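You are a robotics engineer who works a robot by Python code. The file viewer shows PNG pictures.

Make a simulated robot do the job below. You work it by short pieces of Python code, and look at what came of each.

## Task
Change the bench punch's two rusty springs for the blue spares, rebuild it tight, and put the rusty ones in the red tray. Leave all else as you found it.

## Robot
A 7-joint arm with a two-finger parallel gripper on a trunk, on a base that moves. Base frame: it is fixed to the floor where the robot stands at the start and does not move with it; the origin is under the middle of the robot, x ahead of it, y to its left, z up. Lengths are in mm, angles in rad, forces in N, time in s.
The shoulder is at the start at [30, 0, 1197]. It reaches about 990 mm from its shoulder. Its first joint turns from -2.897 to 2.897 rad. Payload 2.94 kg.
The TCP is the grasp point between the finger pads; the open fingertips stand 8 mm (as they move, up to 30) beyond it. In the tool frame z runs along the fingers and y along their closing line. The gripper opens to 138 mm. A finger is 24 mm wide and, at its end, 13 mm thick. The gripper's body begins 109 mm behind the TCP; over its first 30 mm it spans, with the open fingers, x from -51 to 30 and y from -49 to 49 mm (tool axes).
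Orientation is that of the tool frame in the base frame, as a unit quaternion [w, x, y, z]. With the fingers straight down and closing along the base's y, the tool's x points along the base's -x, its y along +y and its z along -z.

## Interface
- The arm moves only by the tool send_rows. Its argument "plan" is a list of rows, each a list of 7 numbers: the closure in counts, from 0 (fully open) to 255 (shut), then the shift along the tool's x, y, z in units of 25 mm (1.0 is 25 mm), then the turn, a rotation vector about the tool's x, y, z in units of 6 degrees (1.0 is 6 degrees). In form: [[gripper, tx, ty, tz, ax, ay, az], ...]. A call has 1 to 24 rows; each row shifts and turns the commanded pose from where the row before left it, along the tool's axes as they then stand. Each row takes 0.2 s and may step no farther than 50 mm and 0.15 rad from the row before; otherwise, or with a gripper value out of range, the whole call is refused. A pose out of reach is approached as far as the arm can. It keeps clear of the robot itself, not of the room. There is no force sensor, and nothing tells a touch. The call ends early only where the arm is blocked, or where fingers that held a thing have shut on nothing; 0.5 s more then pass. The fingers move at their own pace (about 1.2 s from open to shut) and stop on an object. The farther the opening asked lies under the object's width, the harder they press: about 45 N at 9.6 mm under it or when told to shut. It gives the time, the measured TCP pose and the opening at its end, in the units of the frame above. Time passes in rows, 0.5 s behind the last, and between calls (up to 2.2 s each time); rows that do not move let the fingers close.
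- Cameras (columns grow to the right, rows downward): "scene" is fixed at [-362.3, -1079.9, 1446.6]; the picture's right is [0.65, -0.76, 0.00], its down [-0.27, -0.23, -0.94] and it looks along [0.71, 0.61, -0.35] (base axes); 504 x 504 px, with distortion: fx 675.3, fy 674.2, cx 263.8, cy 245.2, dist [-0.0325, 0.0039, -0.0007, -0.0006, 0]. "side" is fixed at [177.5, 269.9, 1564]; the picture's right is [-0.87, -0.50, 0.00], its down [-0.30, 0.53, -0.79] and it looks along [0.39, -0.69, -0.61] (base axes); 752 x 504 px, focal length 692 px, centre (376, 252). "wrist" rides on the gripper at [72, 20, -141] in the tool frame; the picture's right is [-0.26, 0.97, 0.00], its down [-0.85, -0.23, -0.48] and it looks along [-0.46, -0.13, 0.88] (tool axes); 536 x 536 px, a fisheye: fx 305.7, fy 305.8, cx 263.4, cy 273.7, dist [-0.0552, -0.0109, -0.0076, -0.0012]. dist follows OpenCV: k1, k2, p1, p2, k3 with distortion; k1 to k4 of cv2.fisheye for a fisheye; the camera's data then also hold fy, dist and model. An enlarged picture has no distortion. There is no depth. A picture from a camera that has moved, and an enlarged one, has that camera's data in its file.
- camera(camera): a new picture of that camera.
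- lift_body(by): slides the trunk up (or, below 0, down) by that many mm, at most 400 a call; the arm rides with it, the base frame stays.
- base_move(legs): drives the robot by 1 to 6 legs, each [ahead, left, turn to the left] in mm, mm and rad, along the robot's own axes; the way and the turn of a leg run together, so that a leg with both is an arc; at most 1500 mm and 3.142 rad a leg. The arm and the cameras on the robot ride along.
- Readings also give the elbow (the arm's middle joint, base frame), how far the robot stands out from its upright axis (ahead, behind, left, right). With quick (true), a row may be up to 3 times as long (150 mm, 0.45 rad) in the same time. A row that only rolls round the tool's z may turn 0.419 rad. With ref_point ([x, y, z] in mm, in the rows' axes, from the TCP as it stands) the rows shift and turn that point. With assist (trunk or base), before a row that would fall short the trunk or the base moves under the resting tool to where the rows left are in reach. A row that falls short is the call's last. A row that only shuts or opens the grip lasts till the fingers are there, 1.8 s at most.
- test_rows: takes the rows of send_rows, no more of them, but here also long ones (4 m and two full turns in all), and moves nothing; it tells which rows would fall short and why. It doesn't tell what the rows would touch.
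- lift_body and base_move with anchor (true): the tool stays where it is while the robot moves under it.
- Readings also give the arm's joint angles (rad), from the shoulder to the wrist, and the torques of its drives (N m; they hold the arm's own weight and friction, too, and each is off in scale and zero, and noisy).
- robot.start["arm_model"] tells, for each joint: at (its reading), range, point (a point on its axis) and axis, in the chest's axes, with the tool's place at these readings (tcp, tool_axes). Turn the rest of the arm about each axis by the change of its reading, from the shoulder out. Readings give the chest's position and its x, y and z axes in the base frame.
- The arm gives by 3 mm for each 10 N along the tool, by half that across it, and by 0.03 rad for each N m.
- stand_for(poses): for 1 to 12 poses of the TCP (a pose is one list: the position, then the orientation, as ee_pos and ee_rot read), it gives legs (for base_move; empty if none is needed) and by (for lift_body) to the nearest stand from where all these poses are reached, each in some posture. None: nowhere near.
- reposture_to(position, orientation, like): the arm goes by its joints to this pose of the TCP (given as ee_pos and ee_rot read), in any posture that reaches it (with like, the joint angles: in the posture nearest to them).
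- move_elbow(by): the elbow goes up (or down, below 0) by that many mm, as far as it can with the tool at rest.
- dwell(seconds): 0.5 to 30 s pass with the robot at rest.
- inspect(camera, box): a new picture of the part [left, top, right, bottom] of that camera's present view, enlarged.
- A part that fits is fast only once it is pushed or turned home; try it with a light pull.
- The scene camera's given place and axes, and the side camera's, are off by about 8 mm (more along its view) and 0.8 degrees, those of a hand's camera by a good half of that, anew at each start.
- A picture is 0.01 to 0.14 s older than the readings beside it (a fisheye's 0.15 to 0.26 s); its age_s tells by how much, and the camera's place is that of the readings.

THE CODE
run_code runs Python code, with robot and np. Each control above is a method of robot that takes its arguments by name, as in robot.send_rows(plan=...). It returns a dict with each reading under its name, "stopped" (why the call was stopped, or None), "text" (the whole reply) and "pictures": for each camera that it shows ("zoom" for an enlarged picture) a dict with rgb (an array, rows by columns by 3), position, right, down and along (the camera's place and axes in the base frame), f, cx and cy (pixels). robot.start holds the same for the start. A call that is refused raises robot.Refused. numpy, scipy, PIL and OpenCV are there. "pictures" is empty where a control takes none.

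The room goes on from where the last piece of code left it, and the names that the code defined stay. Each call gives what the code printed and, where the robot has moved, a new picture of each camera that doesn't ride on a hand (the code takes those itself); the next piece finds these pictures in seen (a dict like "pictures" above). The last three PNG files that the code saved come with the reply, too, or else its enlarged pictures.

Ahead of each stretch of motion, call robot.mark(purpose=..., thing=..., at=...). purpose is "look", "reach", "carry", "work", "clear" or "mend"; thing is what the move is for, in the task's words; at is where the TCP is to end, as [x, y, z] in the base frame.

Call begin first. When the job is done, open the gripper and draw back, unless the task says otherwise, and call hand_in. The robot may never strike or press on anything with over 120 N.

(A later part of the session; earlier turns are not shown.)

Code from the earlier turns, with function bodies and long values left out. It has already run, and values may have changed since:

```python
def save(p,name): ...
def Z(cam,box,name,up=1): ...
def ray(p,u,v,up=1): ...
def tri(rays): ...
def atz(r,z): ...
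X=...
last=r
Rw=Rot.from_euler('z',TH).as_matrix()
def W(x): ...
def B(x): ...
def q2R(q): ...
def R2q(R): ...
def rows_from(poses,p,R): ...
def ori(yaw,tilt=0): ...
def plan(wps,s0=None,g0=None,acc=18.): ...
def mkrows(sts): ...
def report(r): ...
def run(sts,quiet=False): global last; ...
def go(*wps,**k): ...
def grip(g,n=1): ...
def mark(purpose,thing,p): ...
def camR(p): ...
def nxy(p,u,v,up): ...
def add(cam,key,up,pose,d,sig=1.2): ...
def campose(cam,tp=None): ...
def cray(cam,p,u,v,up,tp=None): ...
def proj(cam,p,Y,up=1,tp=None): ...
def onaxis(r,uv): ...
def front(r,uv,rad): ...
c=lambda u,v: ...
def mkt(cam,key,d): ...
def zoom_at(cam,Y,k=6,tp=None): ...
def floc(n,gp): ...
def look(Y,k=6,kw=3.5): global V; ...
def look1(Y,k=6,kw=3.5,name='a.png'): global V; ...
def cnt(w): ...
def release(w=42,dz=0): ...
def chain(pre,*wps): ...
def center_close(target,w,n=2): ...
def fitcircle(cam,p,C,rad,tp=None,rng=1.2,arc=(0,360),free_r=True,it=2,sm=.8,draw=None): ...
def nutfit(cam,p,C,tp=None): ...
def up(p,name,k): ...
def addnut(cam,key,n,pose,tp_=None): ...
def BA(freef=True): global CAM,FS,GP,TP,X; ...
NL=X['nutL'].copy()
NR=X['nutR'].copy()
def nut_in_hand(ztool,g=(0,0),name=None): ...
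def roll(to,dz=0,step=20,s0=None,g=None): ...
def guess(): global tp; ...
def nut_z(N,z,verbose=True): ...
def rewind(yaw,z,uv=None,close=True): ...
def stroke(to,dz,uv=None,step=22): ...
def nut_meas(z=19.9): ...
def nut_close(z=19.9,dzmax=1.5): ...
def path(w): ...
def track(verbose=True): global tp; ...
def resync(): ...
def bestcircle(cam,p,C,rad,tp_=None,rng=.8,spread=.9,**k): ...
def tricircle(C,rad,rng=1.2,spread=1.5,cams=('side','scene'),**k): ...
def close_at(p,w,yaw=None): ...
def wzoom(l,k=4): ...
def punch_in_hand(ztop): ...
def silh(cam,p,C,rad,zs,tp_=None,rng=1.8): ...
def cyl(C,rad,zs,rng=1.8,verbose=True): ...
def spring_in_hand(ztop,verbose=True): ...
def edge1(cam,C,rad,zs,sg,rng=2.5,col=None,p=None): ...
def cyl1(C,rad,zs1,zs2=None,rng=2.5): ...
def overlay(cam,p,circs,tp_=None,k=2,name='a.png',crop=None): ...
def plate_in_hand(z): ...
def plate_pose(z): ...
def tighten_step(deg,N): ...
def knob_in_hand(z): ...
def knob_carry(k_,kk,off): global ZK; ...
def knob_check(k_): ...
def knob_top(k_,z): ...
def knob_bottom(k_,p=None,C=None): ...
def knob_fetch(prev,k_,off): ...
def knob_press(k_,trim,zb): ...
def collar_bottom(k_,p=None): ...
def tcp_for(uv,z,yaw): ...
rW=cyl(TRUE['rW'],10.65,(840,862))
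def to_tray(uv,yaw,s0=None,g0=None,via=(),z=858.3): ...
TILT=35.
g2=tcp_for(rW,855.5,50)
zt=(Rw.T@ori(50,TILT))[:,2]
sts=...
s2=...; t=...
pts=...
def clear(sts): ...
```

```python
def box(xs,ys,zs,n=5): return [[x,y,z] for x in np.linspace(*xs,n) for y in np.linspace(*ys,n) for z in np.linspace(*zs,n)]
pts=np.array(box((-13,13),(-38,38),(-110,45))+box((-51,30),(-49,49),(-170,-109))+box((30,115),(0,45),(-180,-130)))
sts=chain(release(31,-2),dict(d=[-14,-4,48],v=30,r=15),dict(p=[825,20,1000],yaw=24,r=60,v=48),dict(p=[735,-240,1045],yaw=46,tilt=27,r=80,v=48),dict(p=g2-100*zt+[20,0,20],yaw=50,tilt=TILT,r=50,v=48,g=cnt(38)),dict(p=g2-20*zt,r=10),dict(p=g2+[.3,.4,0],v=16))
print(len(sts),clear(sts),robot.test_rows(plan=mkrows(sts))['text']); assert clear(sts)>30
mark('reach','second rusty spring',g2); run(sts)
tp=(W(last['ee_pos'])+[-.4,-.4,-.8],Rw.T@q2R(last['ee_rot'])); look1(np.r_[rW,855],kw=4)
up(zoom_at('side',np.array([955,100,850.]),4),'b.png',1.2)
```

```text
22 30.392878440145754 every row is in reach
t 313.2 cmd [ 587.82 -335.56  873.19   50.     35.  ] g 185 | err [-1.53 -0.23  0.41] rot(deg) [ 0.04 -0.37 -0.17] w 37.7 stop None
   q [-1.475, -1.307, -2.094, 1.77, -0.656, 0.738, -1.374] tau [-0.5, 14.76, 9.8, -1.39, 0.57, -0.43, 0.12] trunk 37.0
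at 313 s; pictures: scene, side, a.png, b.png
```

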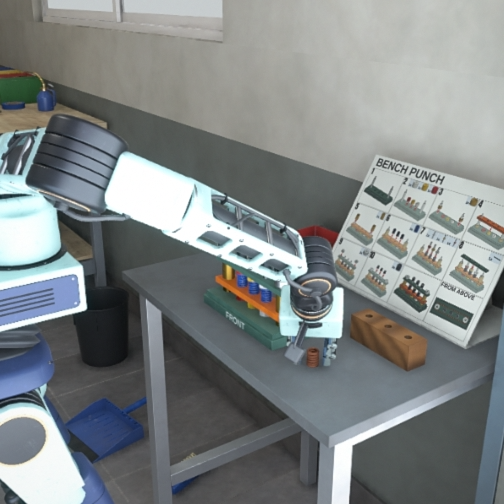

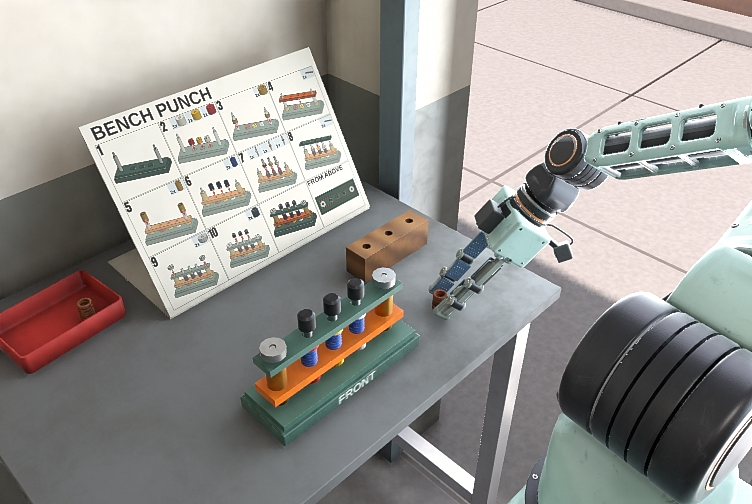

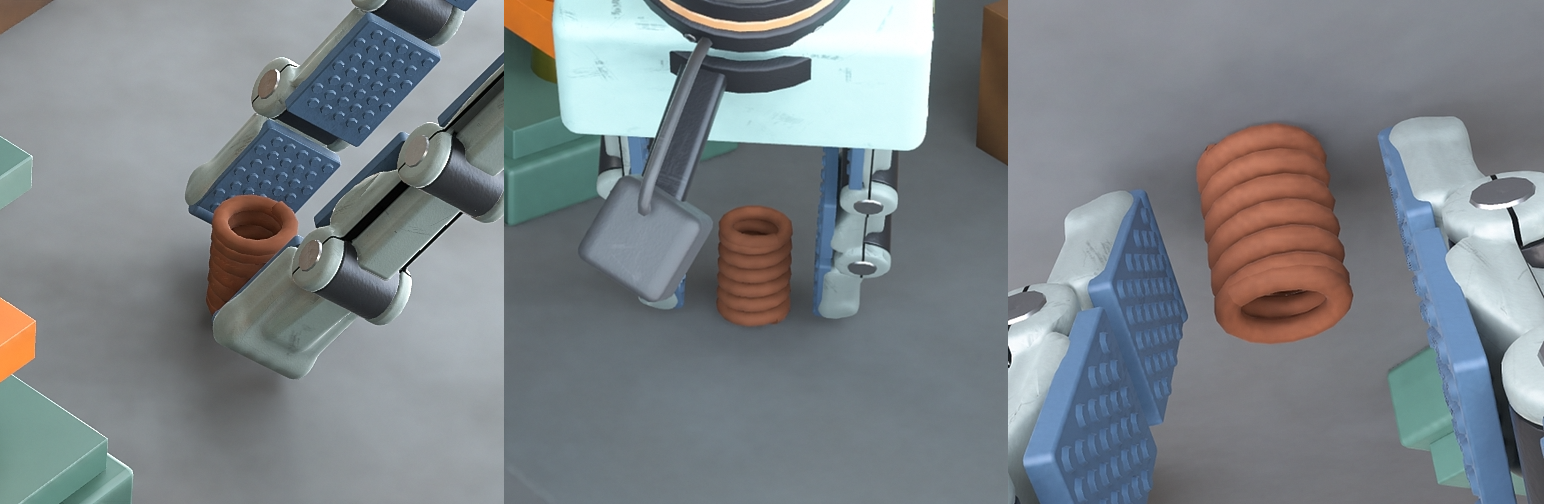

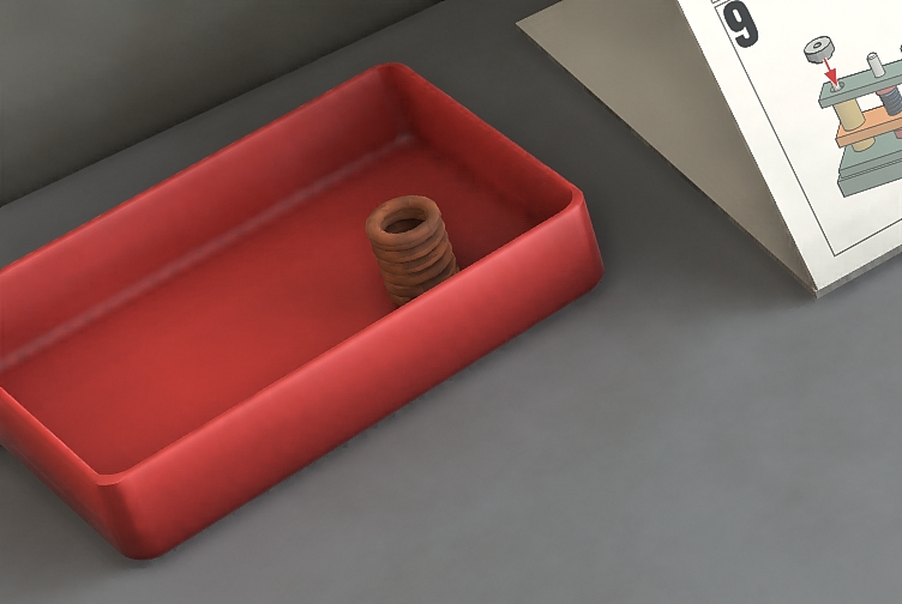

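```python
s2,t=to_tray([943,117],15,g0=cnt(14),via=[dict(p=[690,-315,1025],r=60,v=48),dict(p=[770,-170,1050],yaw=48,r=80,v=48),dict(p=[845,70,975],yaw=30,r=60,v=48)],z=856.3)
print(len(s2),clear(s2[3:]),robot.test_rows(plan=mkrows(s2))['text']); assert clear(s2[3:])>30
grip(cnt(14)); z_pick=last['ee_pos'][2]
mark('carry','second rusty spring',t); run(s2); print('height over pick',last['ee_pos'][2]-z_pick)
tp=(W(last['ee_pos'])+[-.4,-.4,-.8],Rw.T@q2R(last['ee_rot'])); look1(np.array([945,100,855.]),k=5,kw=3)
```

```text
21 33.38460759690355 would fall short: row 16 (row 16: joint 1, 3 at its end (1 is at the shoulder); short by 37.0 mm and 0.087 rad; another posture of the arm reaches the last pose; with assist the robot looks for a place from which the rows are in reach)
t 314.4 cmd [ 587.82 -335.56  873.19   50.     35.  ] g 229 | err [-0.88  0.05  1.41] rot(deg) [ 0.04 -0.37 -0.17] w 22.0 stop None
   q [-1.473, -1.306, -2.093, 1.772, -0.656, 0.738, -1.372] tau [-0.59, 14.42, 10.24, -1.56, 0.65, -0.29, 0.05] trunk 37.0
t 319.4 cmd [931.03 113.79 873.99  15.    35.  ] g 229 | err [ 1.57 -2.23  3.81] rot(deg) [ 0.37 -0.3  -0.26] w 22.0 stop None
   q [-2.857, -1.368, -2.173, 1.257, -1.695, 0.611, 0.925] tau [0.22, 18.4, 8.75, -4.11, -0.33, -0.51, 0.09] trunk 37.0
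height over pick 3.199999999999932
at 319 s; pictures: scene, side, a.png
```

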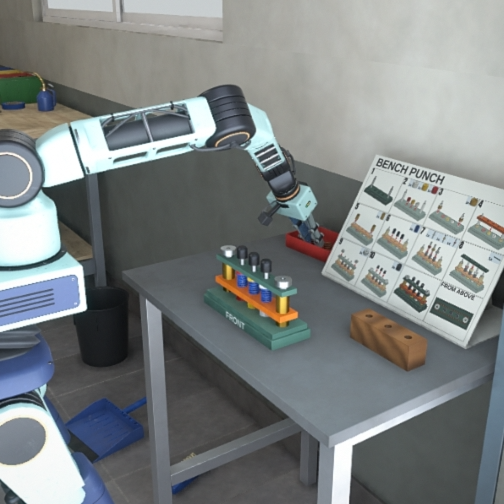

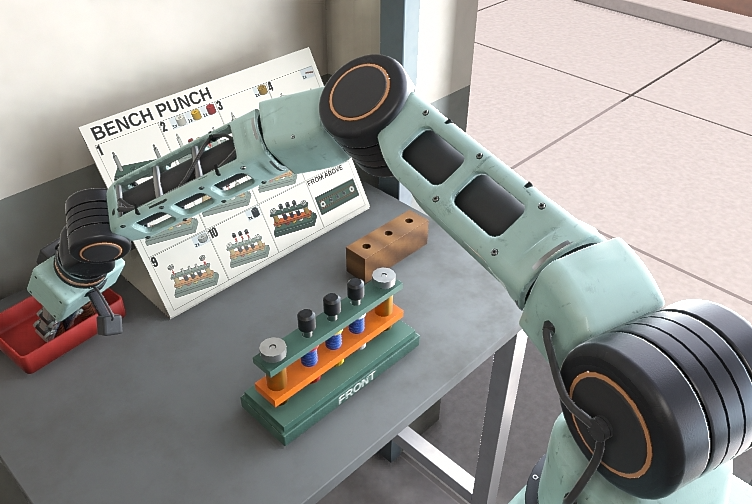

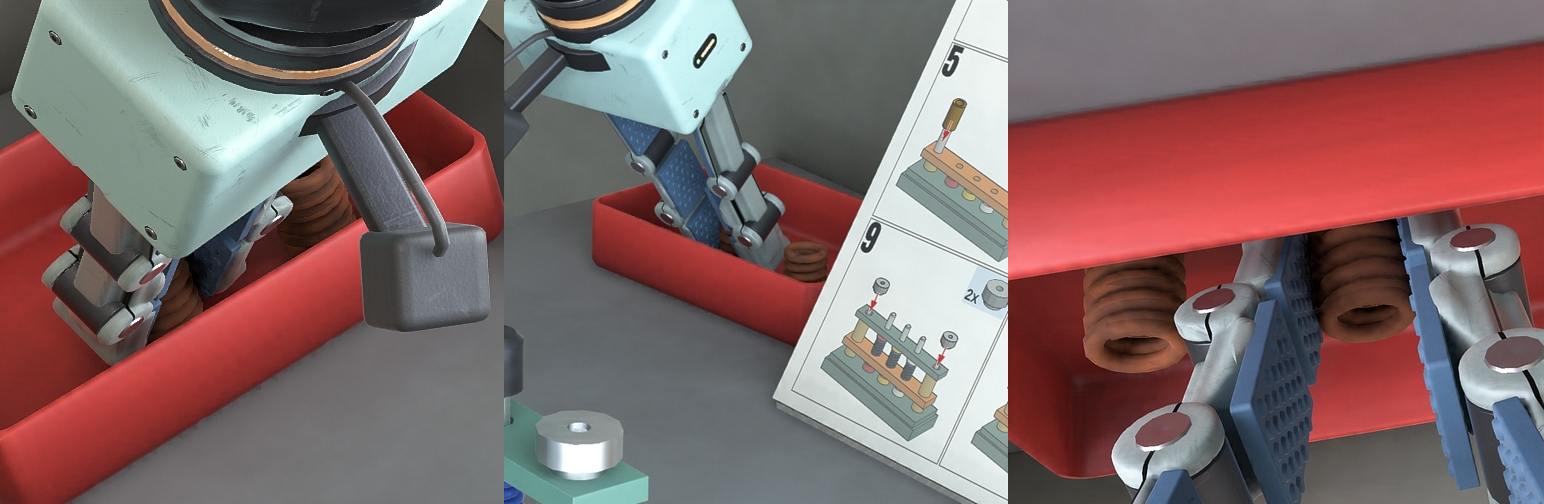

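```python
end=[720,-20,1110]
sts=chain(release(30,-.6),dict(d=[-18,-5,50],v=28,r=15),dict(p=[850,60,990],yaw=20,tilt=30,r=50),dict(p=end,yaw=25,tilt=12,g=0))
txt=robot.test_rows(plan=mkrows(sts))['text']; print(len(sts),clear(sts),txt); assert txt.startswith('every') and clear(sts)>50
mark('clear','second rusty spring',end); run(sts)
print('nuts'); nut_z(NL,958.3); nut_z(NR,958.3)
for k_ in 'RYW': knob_top(k_,977.7)
print(tricircle(X['h1'],6.8),tricircle(X['h3'],6.8),X['h1'],X['h3'])
Z('side',[230,255,440,450],'a.png',1.4);Z('scene',[198,238,322,362],'b.png',2);Z('side',[0,250,180,390],'c.png',1.6);
```

```text
13 94.8565548072975 every row is in reach
t 322.7 cmd [ 720.  -20. 1110.   25.   12.] g 0 | err [-0.78  1.04  0.6 ] rot(deg) [ 0.13 -0.3  -0.06] w 137.9 stop None
   q [-2.248, -0.892, -1.672, 1.738, -0.979, 1.182, 0.33] tau [-0.57, 11.29, 8.87, -6.11, -0.05, -0.41, 0.01] trunk 37.0
nuts
nut z,lat,r,ang,q [(958.25, -0.01, 15.55, 8.8, 0.79), (958.04, 0.1, 15.53, 8.4, 0.92)] tri [ 0.04  0.12 -0.22]
nut z,lat,r,ang,q [(958.26, 0.03, 15.44, 3.6, 0.78), (958.28, -0.02, 15.53, 3.9, 0.9)] tri [-0.03 -0.01 -0.09]
knob top ((array([606.18, -80.36, 977.77]), [0.03, 0.03]), [(7.94, 0.99), (8.01, 0.65)])
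knob top ((array([ 606.37, -122.36,  977.81]), [0.0, 0.0]), [(7.95, 1.0), (7.98, 0.65)])
knob top ((array([ 606.8 , -163.81,  977.81]), [0.0, 0.0]), [(7.97, 0.92), (7.97, 0.64)])
((array([ 738.6 , -311.12,  885.05]), [0.01, 0.01]), [(6.82, 1.01), (6.75, 0.89)]) ((array([ 739.37, -411.02,  885.1 ]), [0.04, 0.04]), [(6.81, 0.93), (6.8, 0.93)]) [ 738.61 -310.92  885.18] [ 739.41 -410.71  885.14]
at 323 s; pictures: scene, side, a.png, b.png, c.png
```

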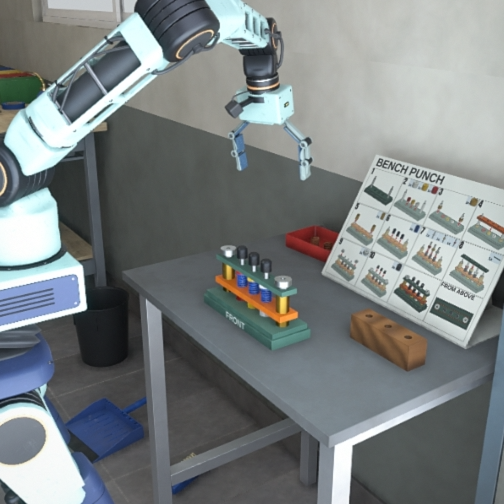

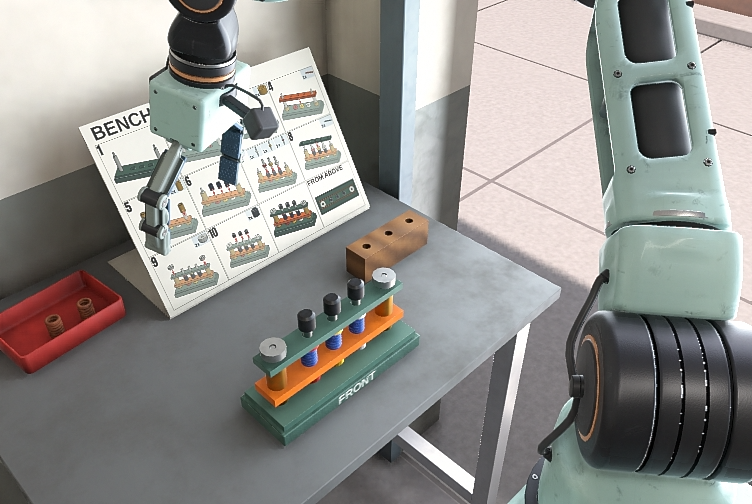

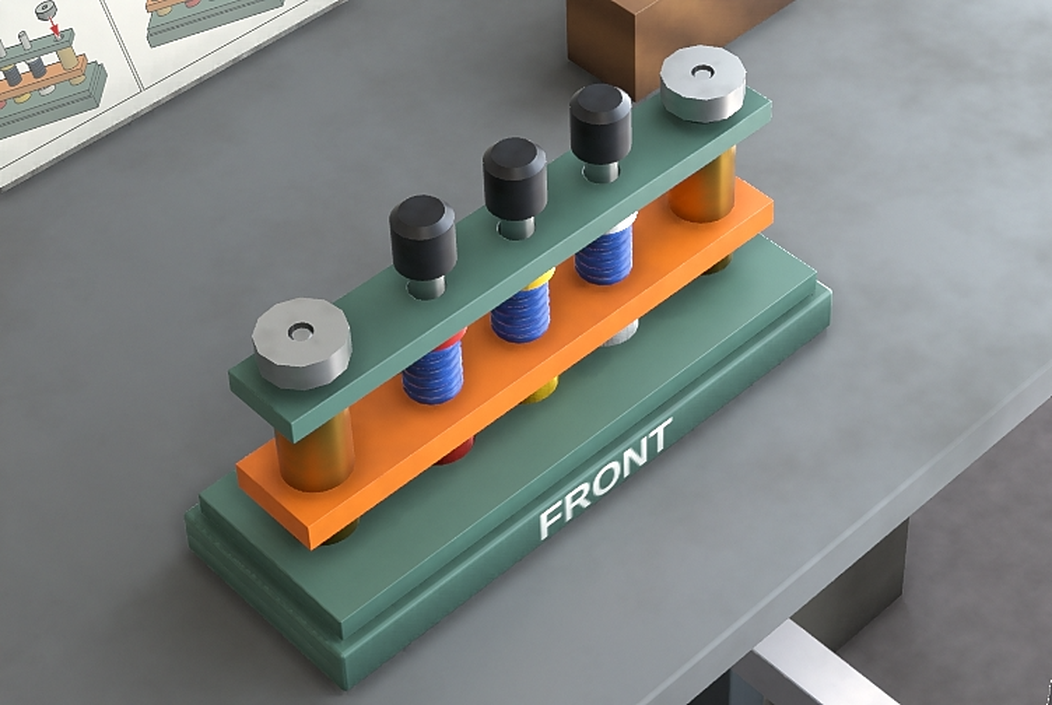

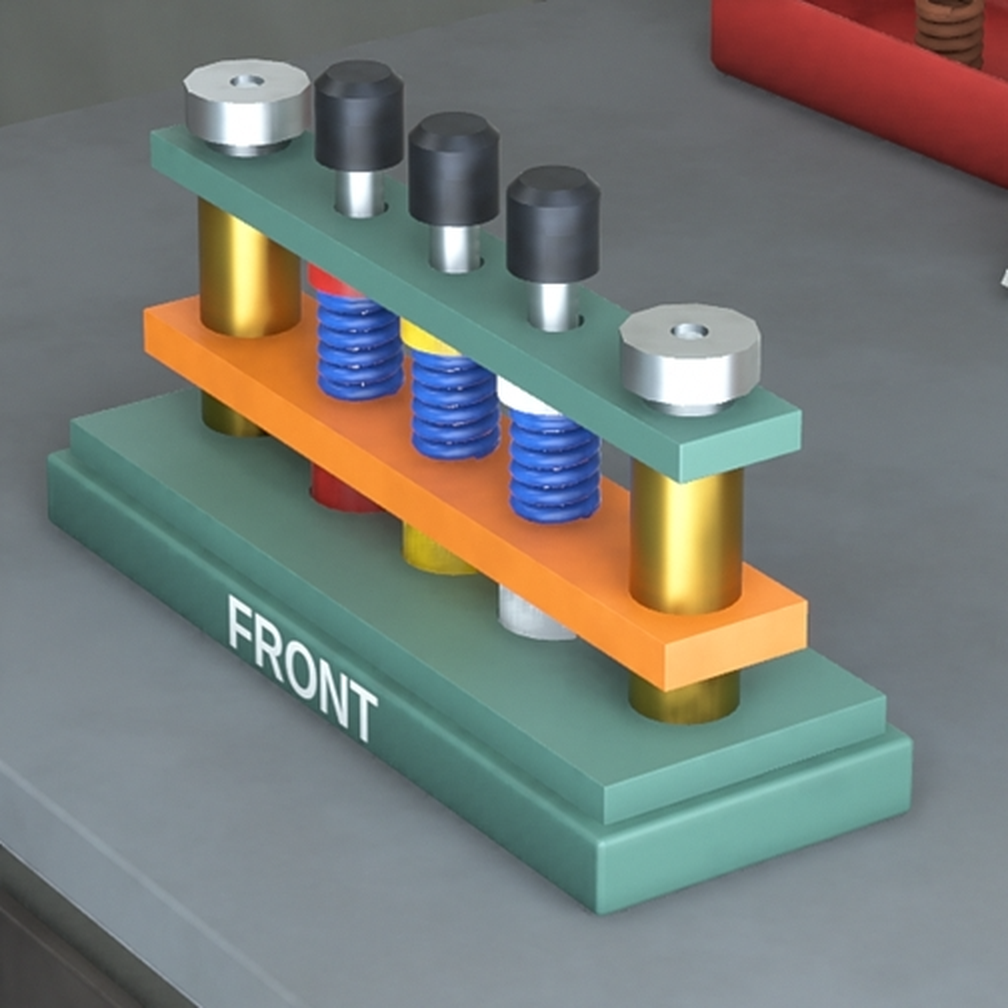

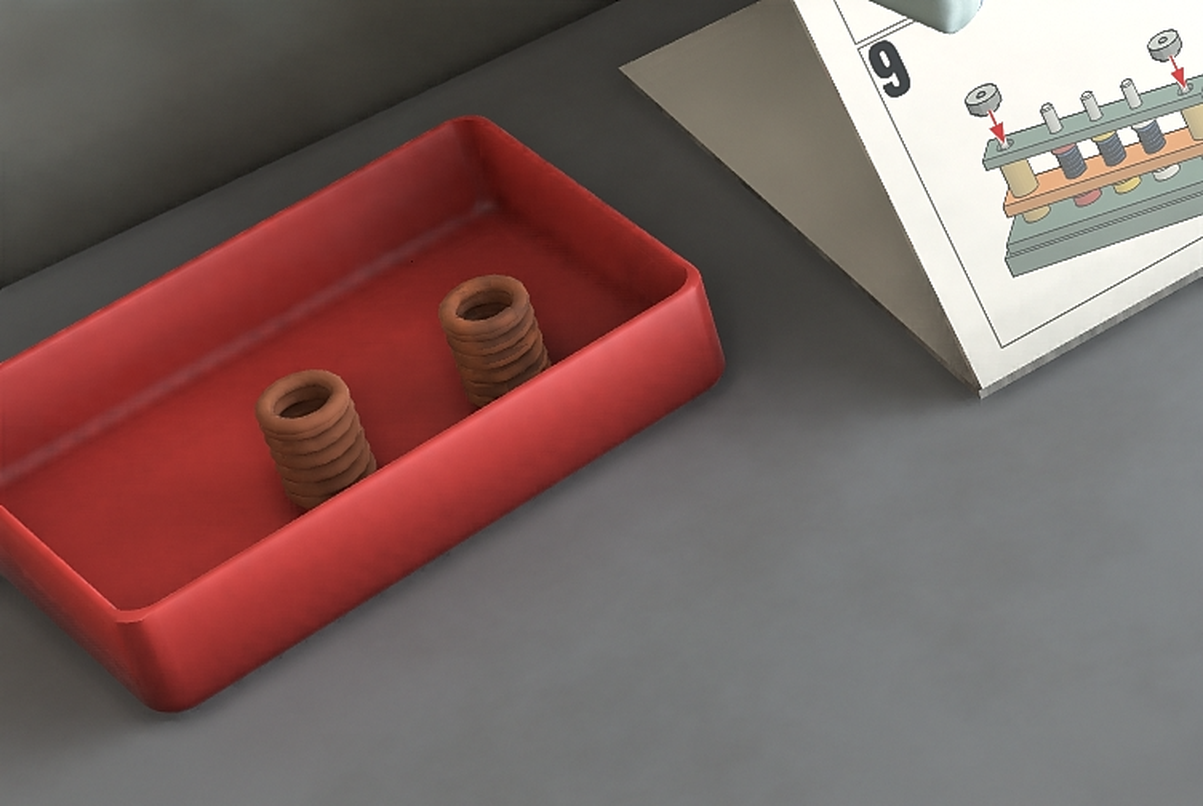

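Request:
hand_in()

```text
Handed in.
```

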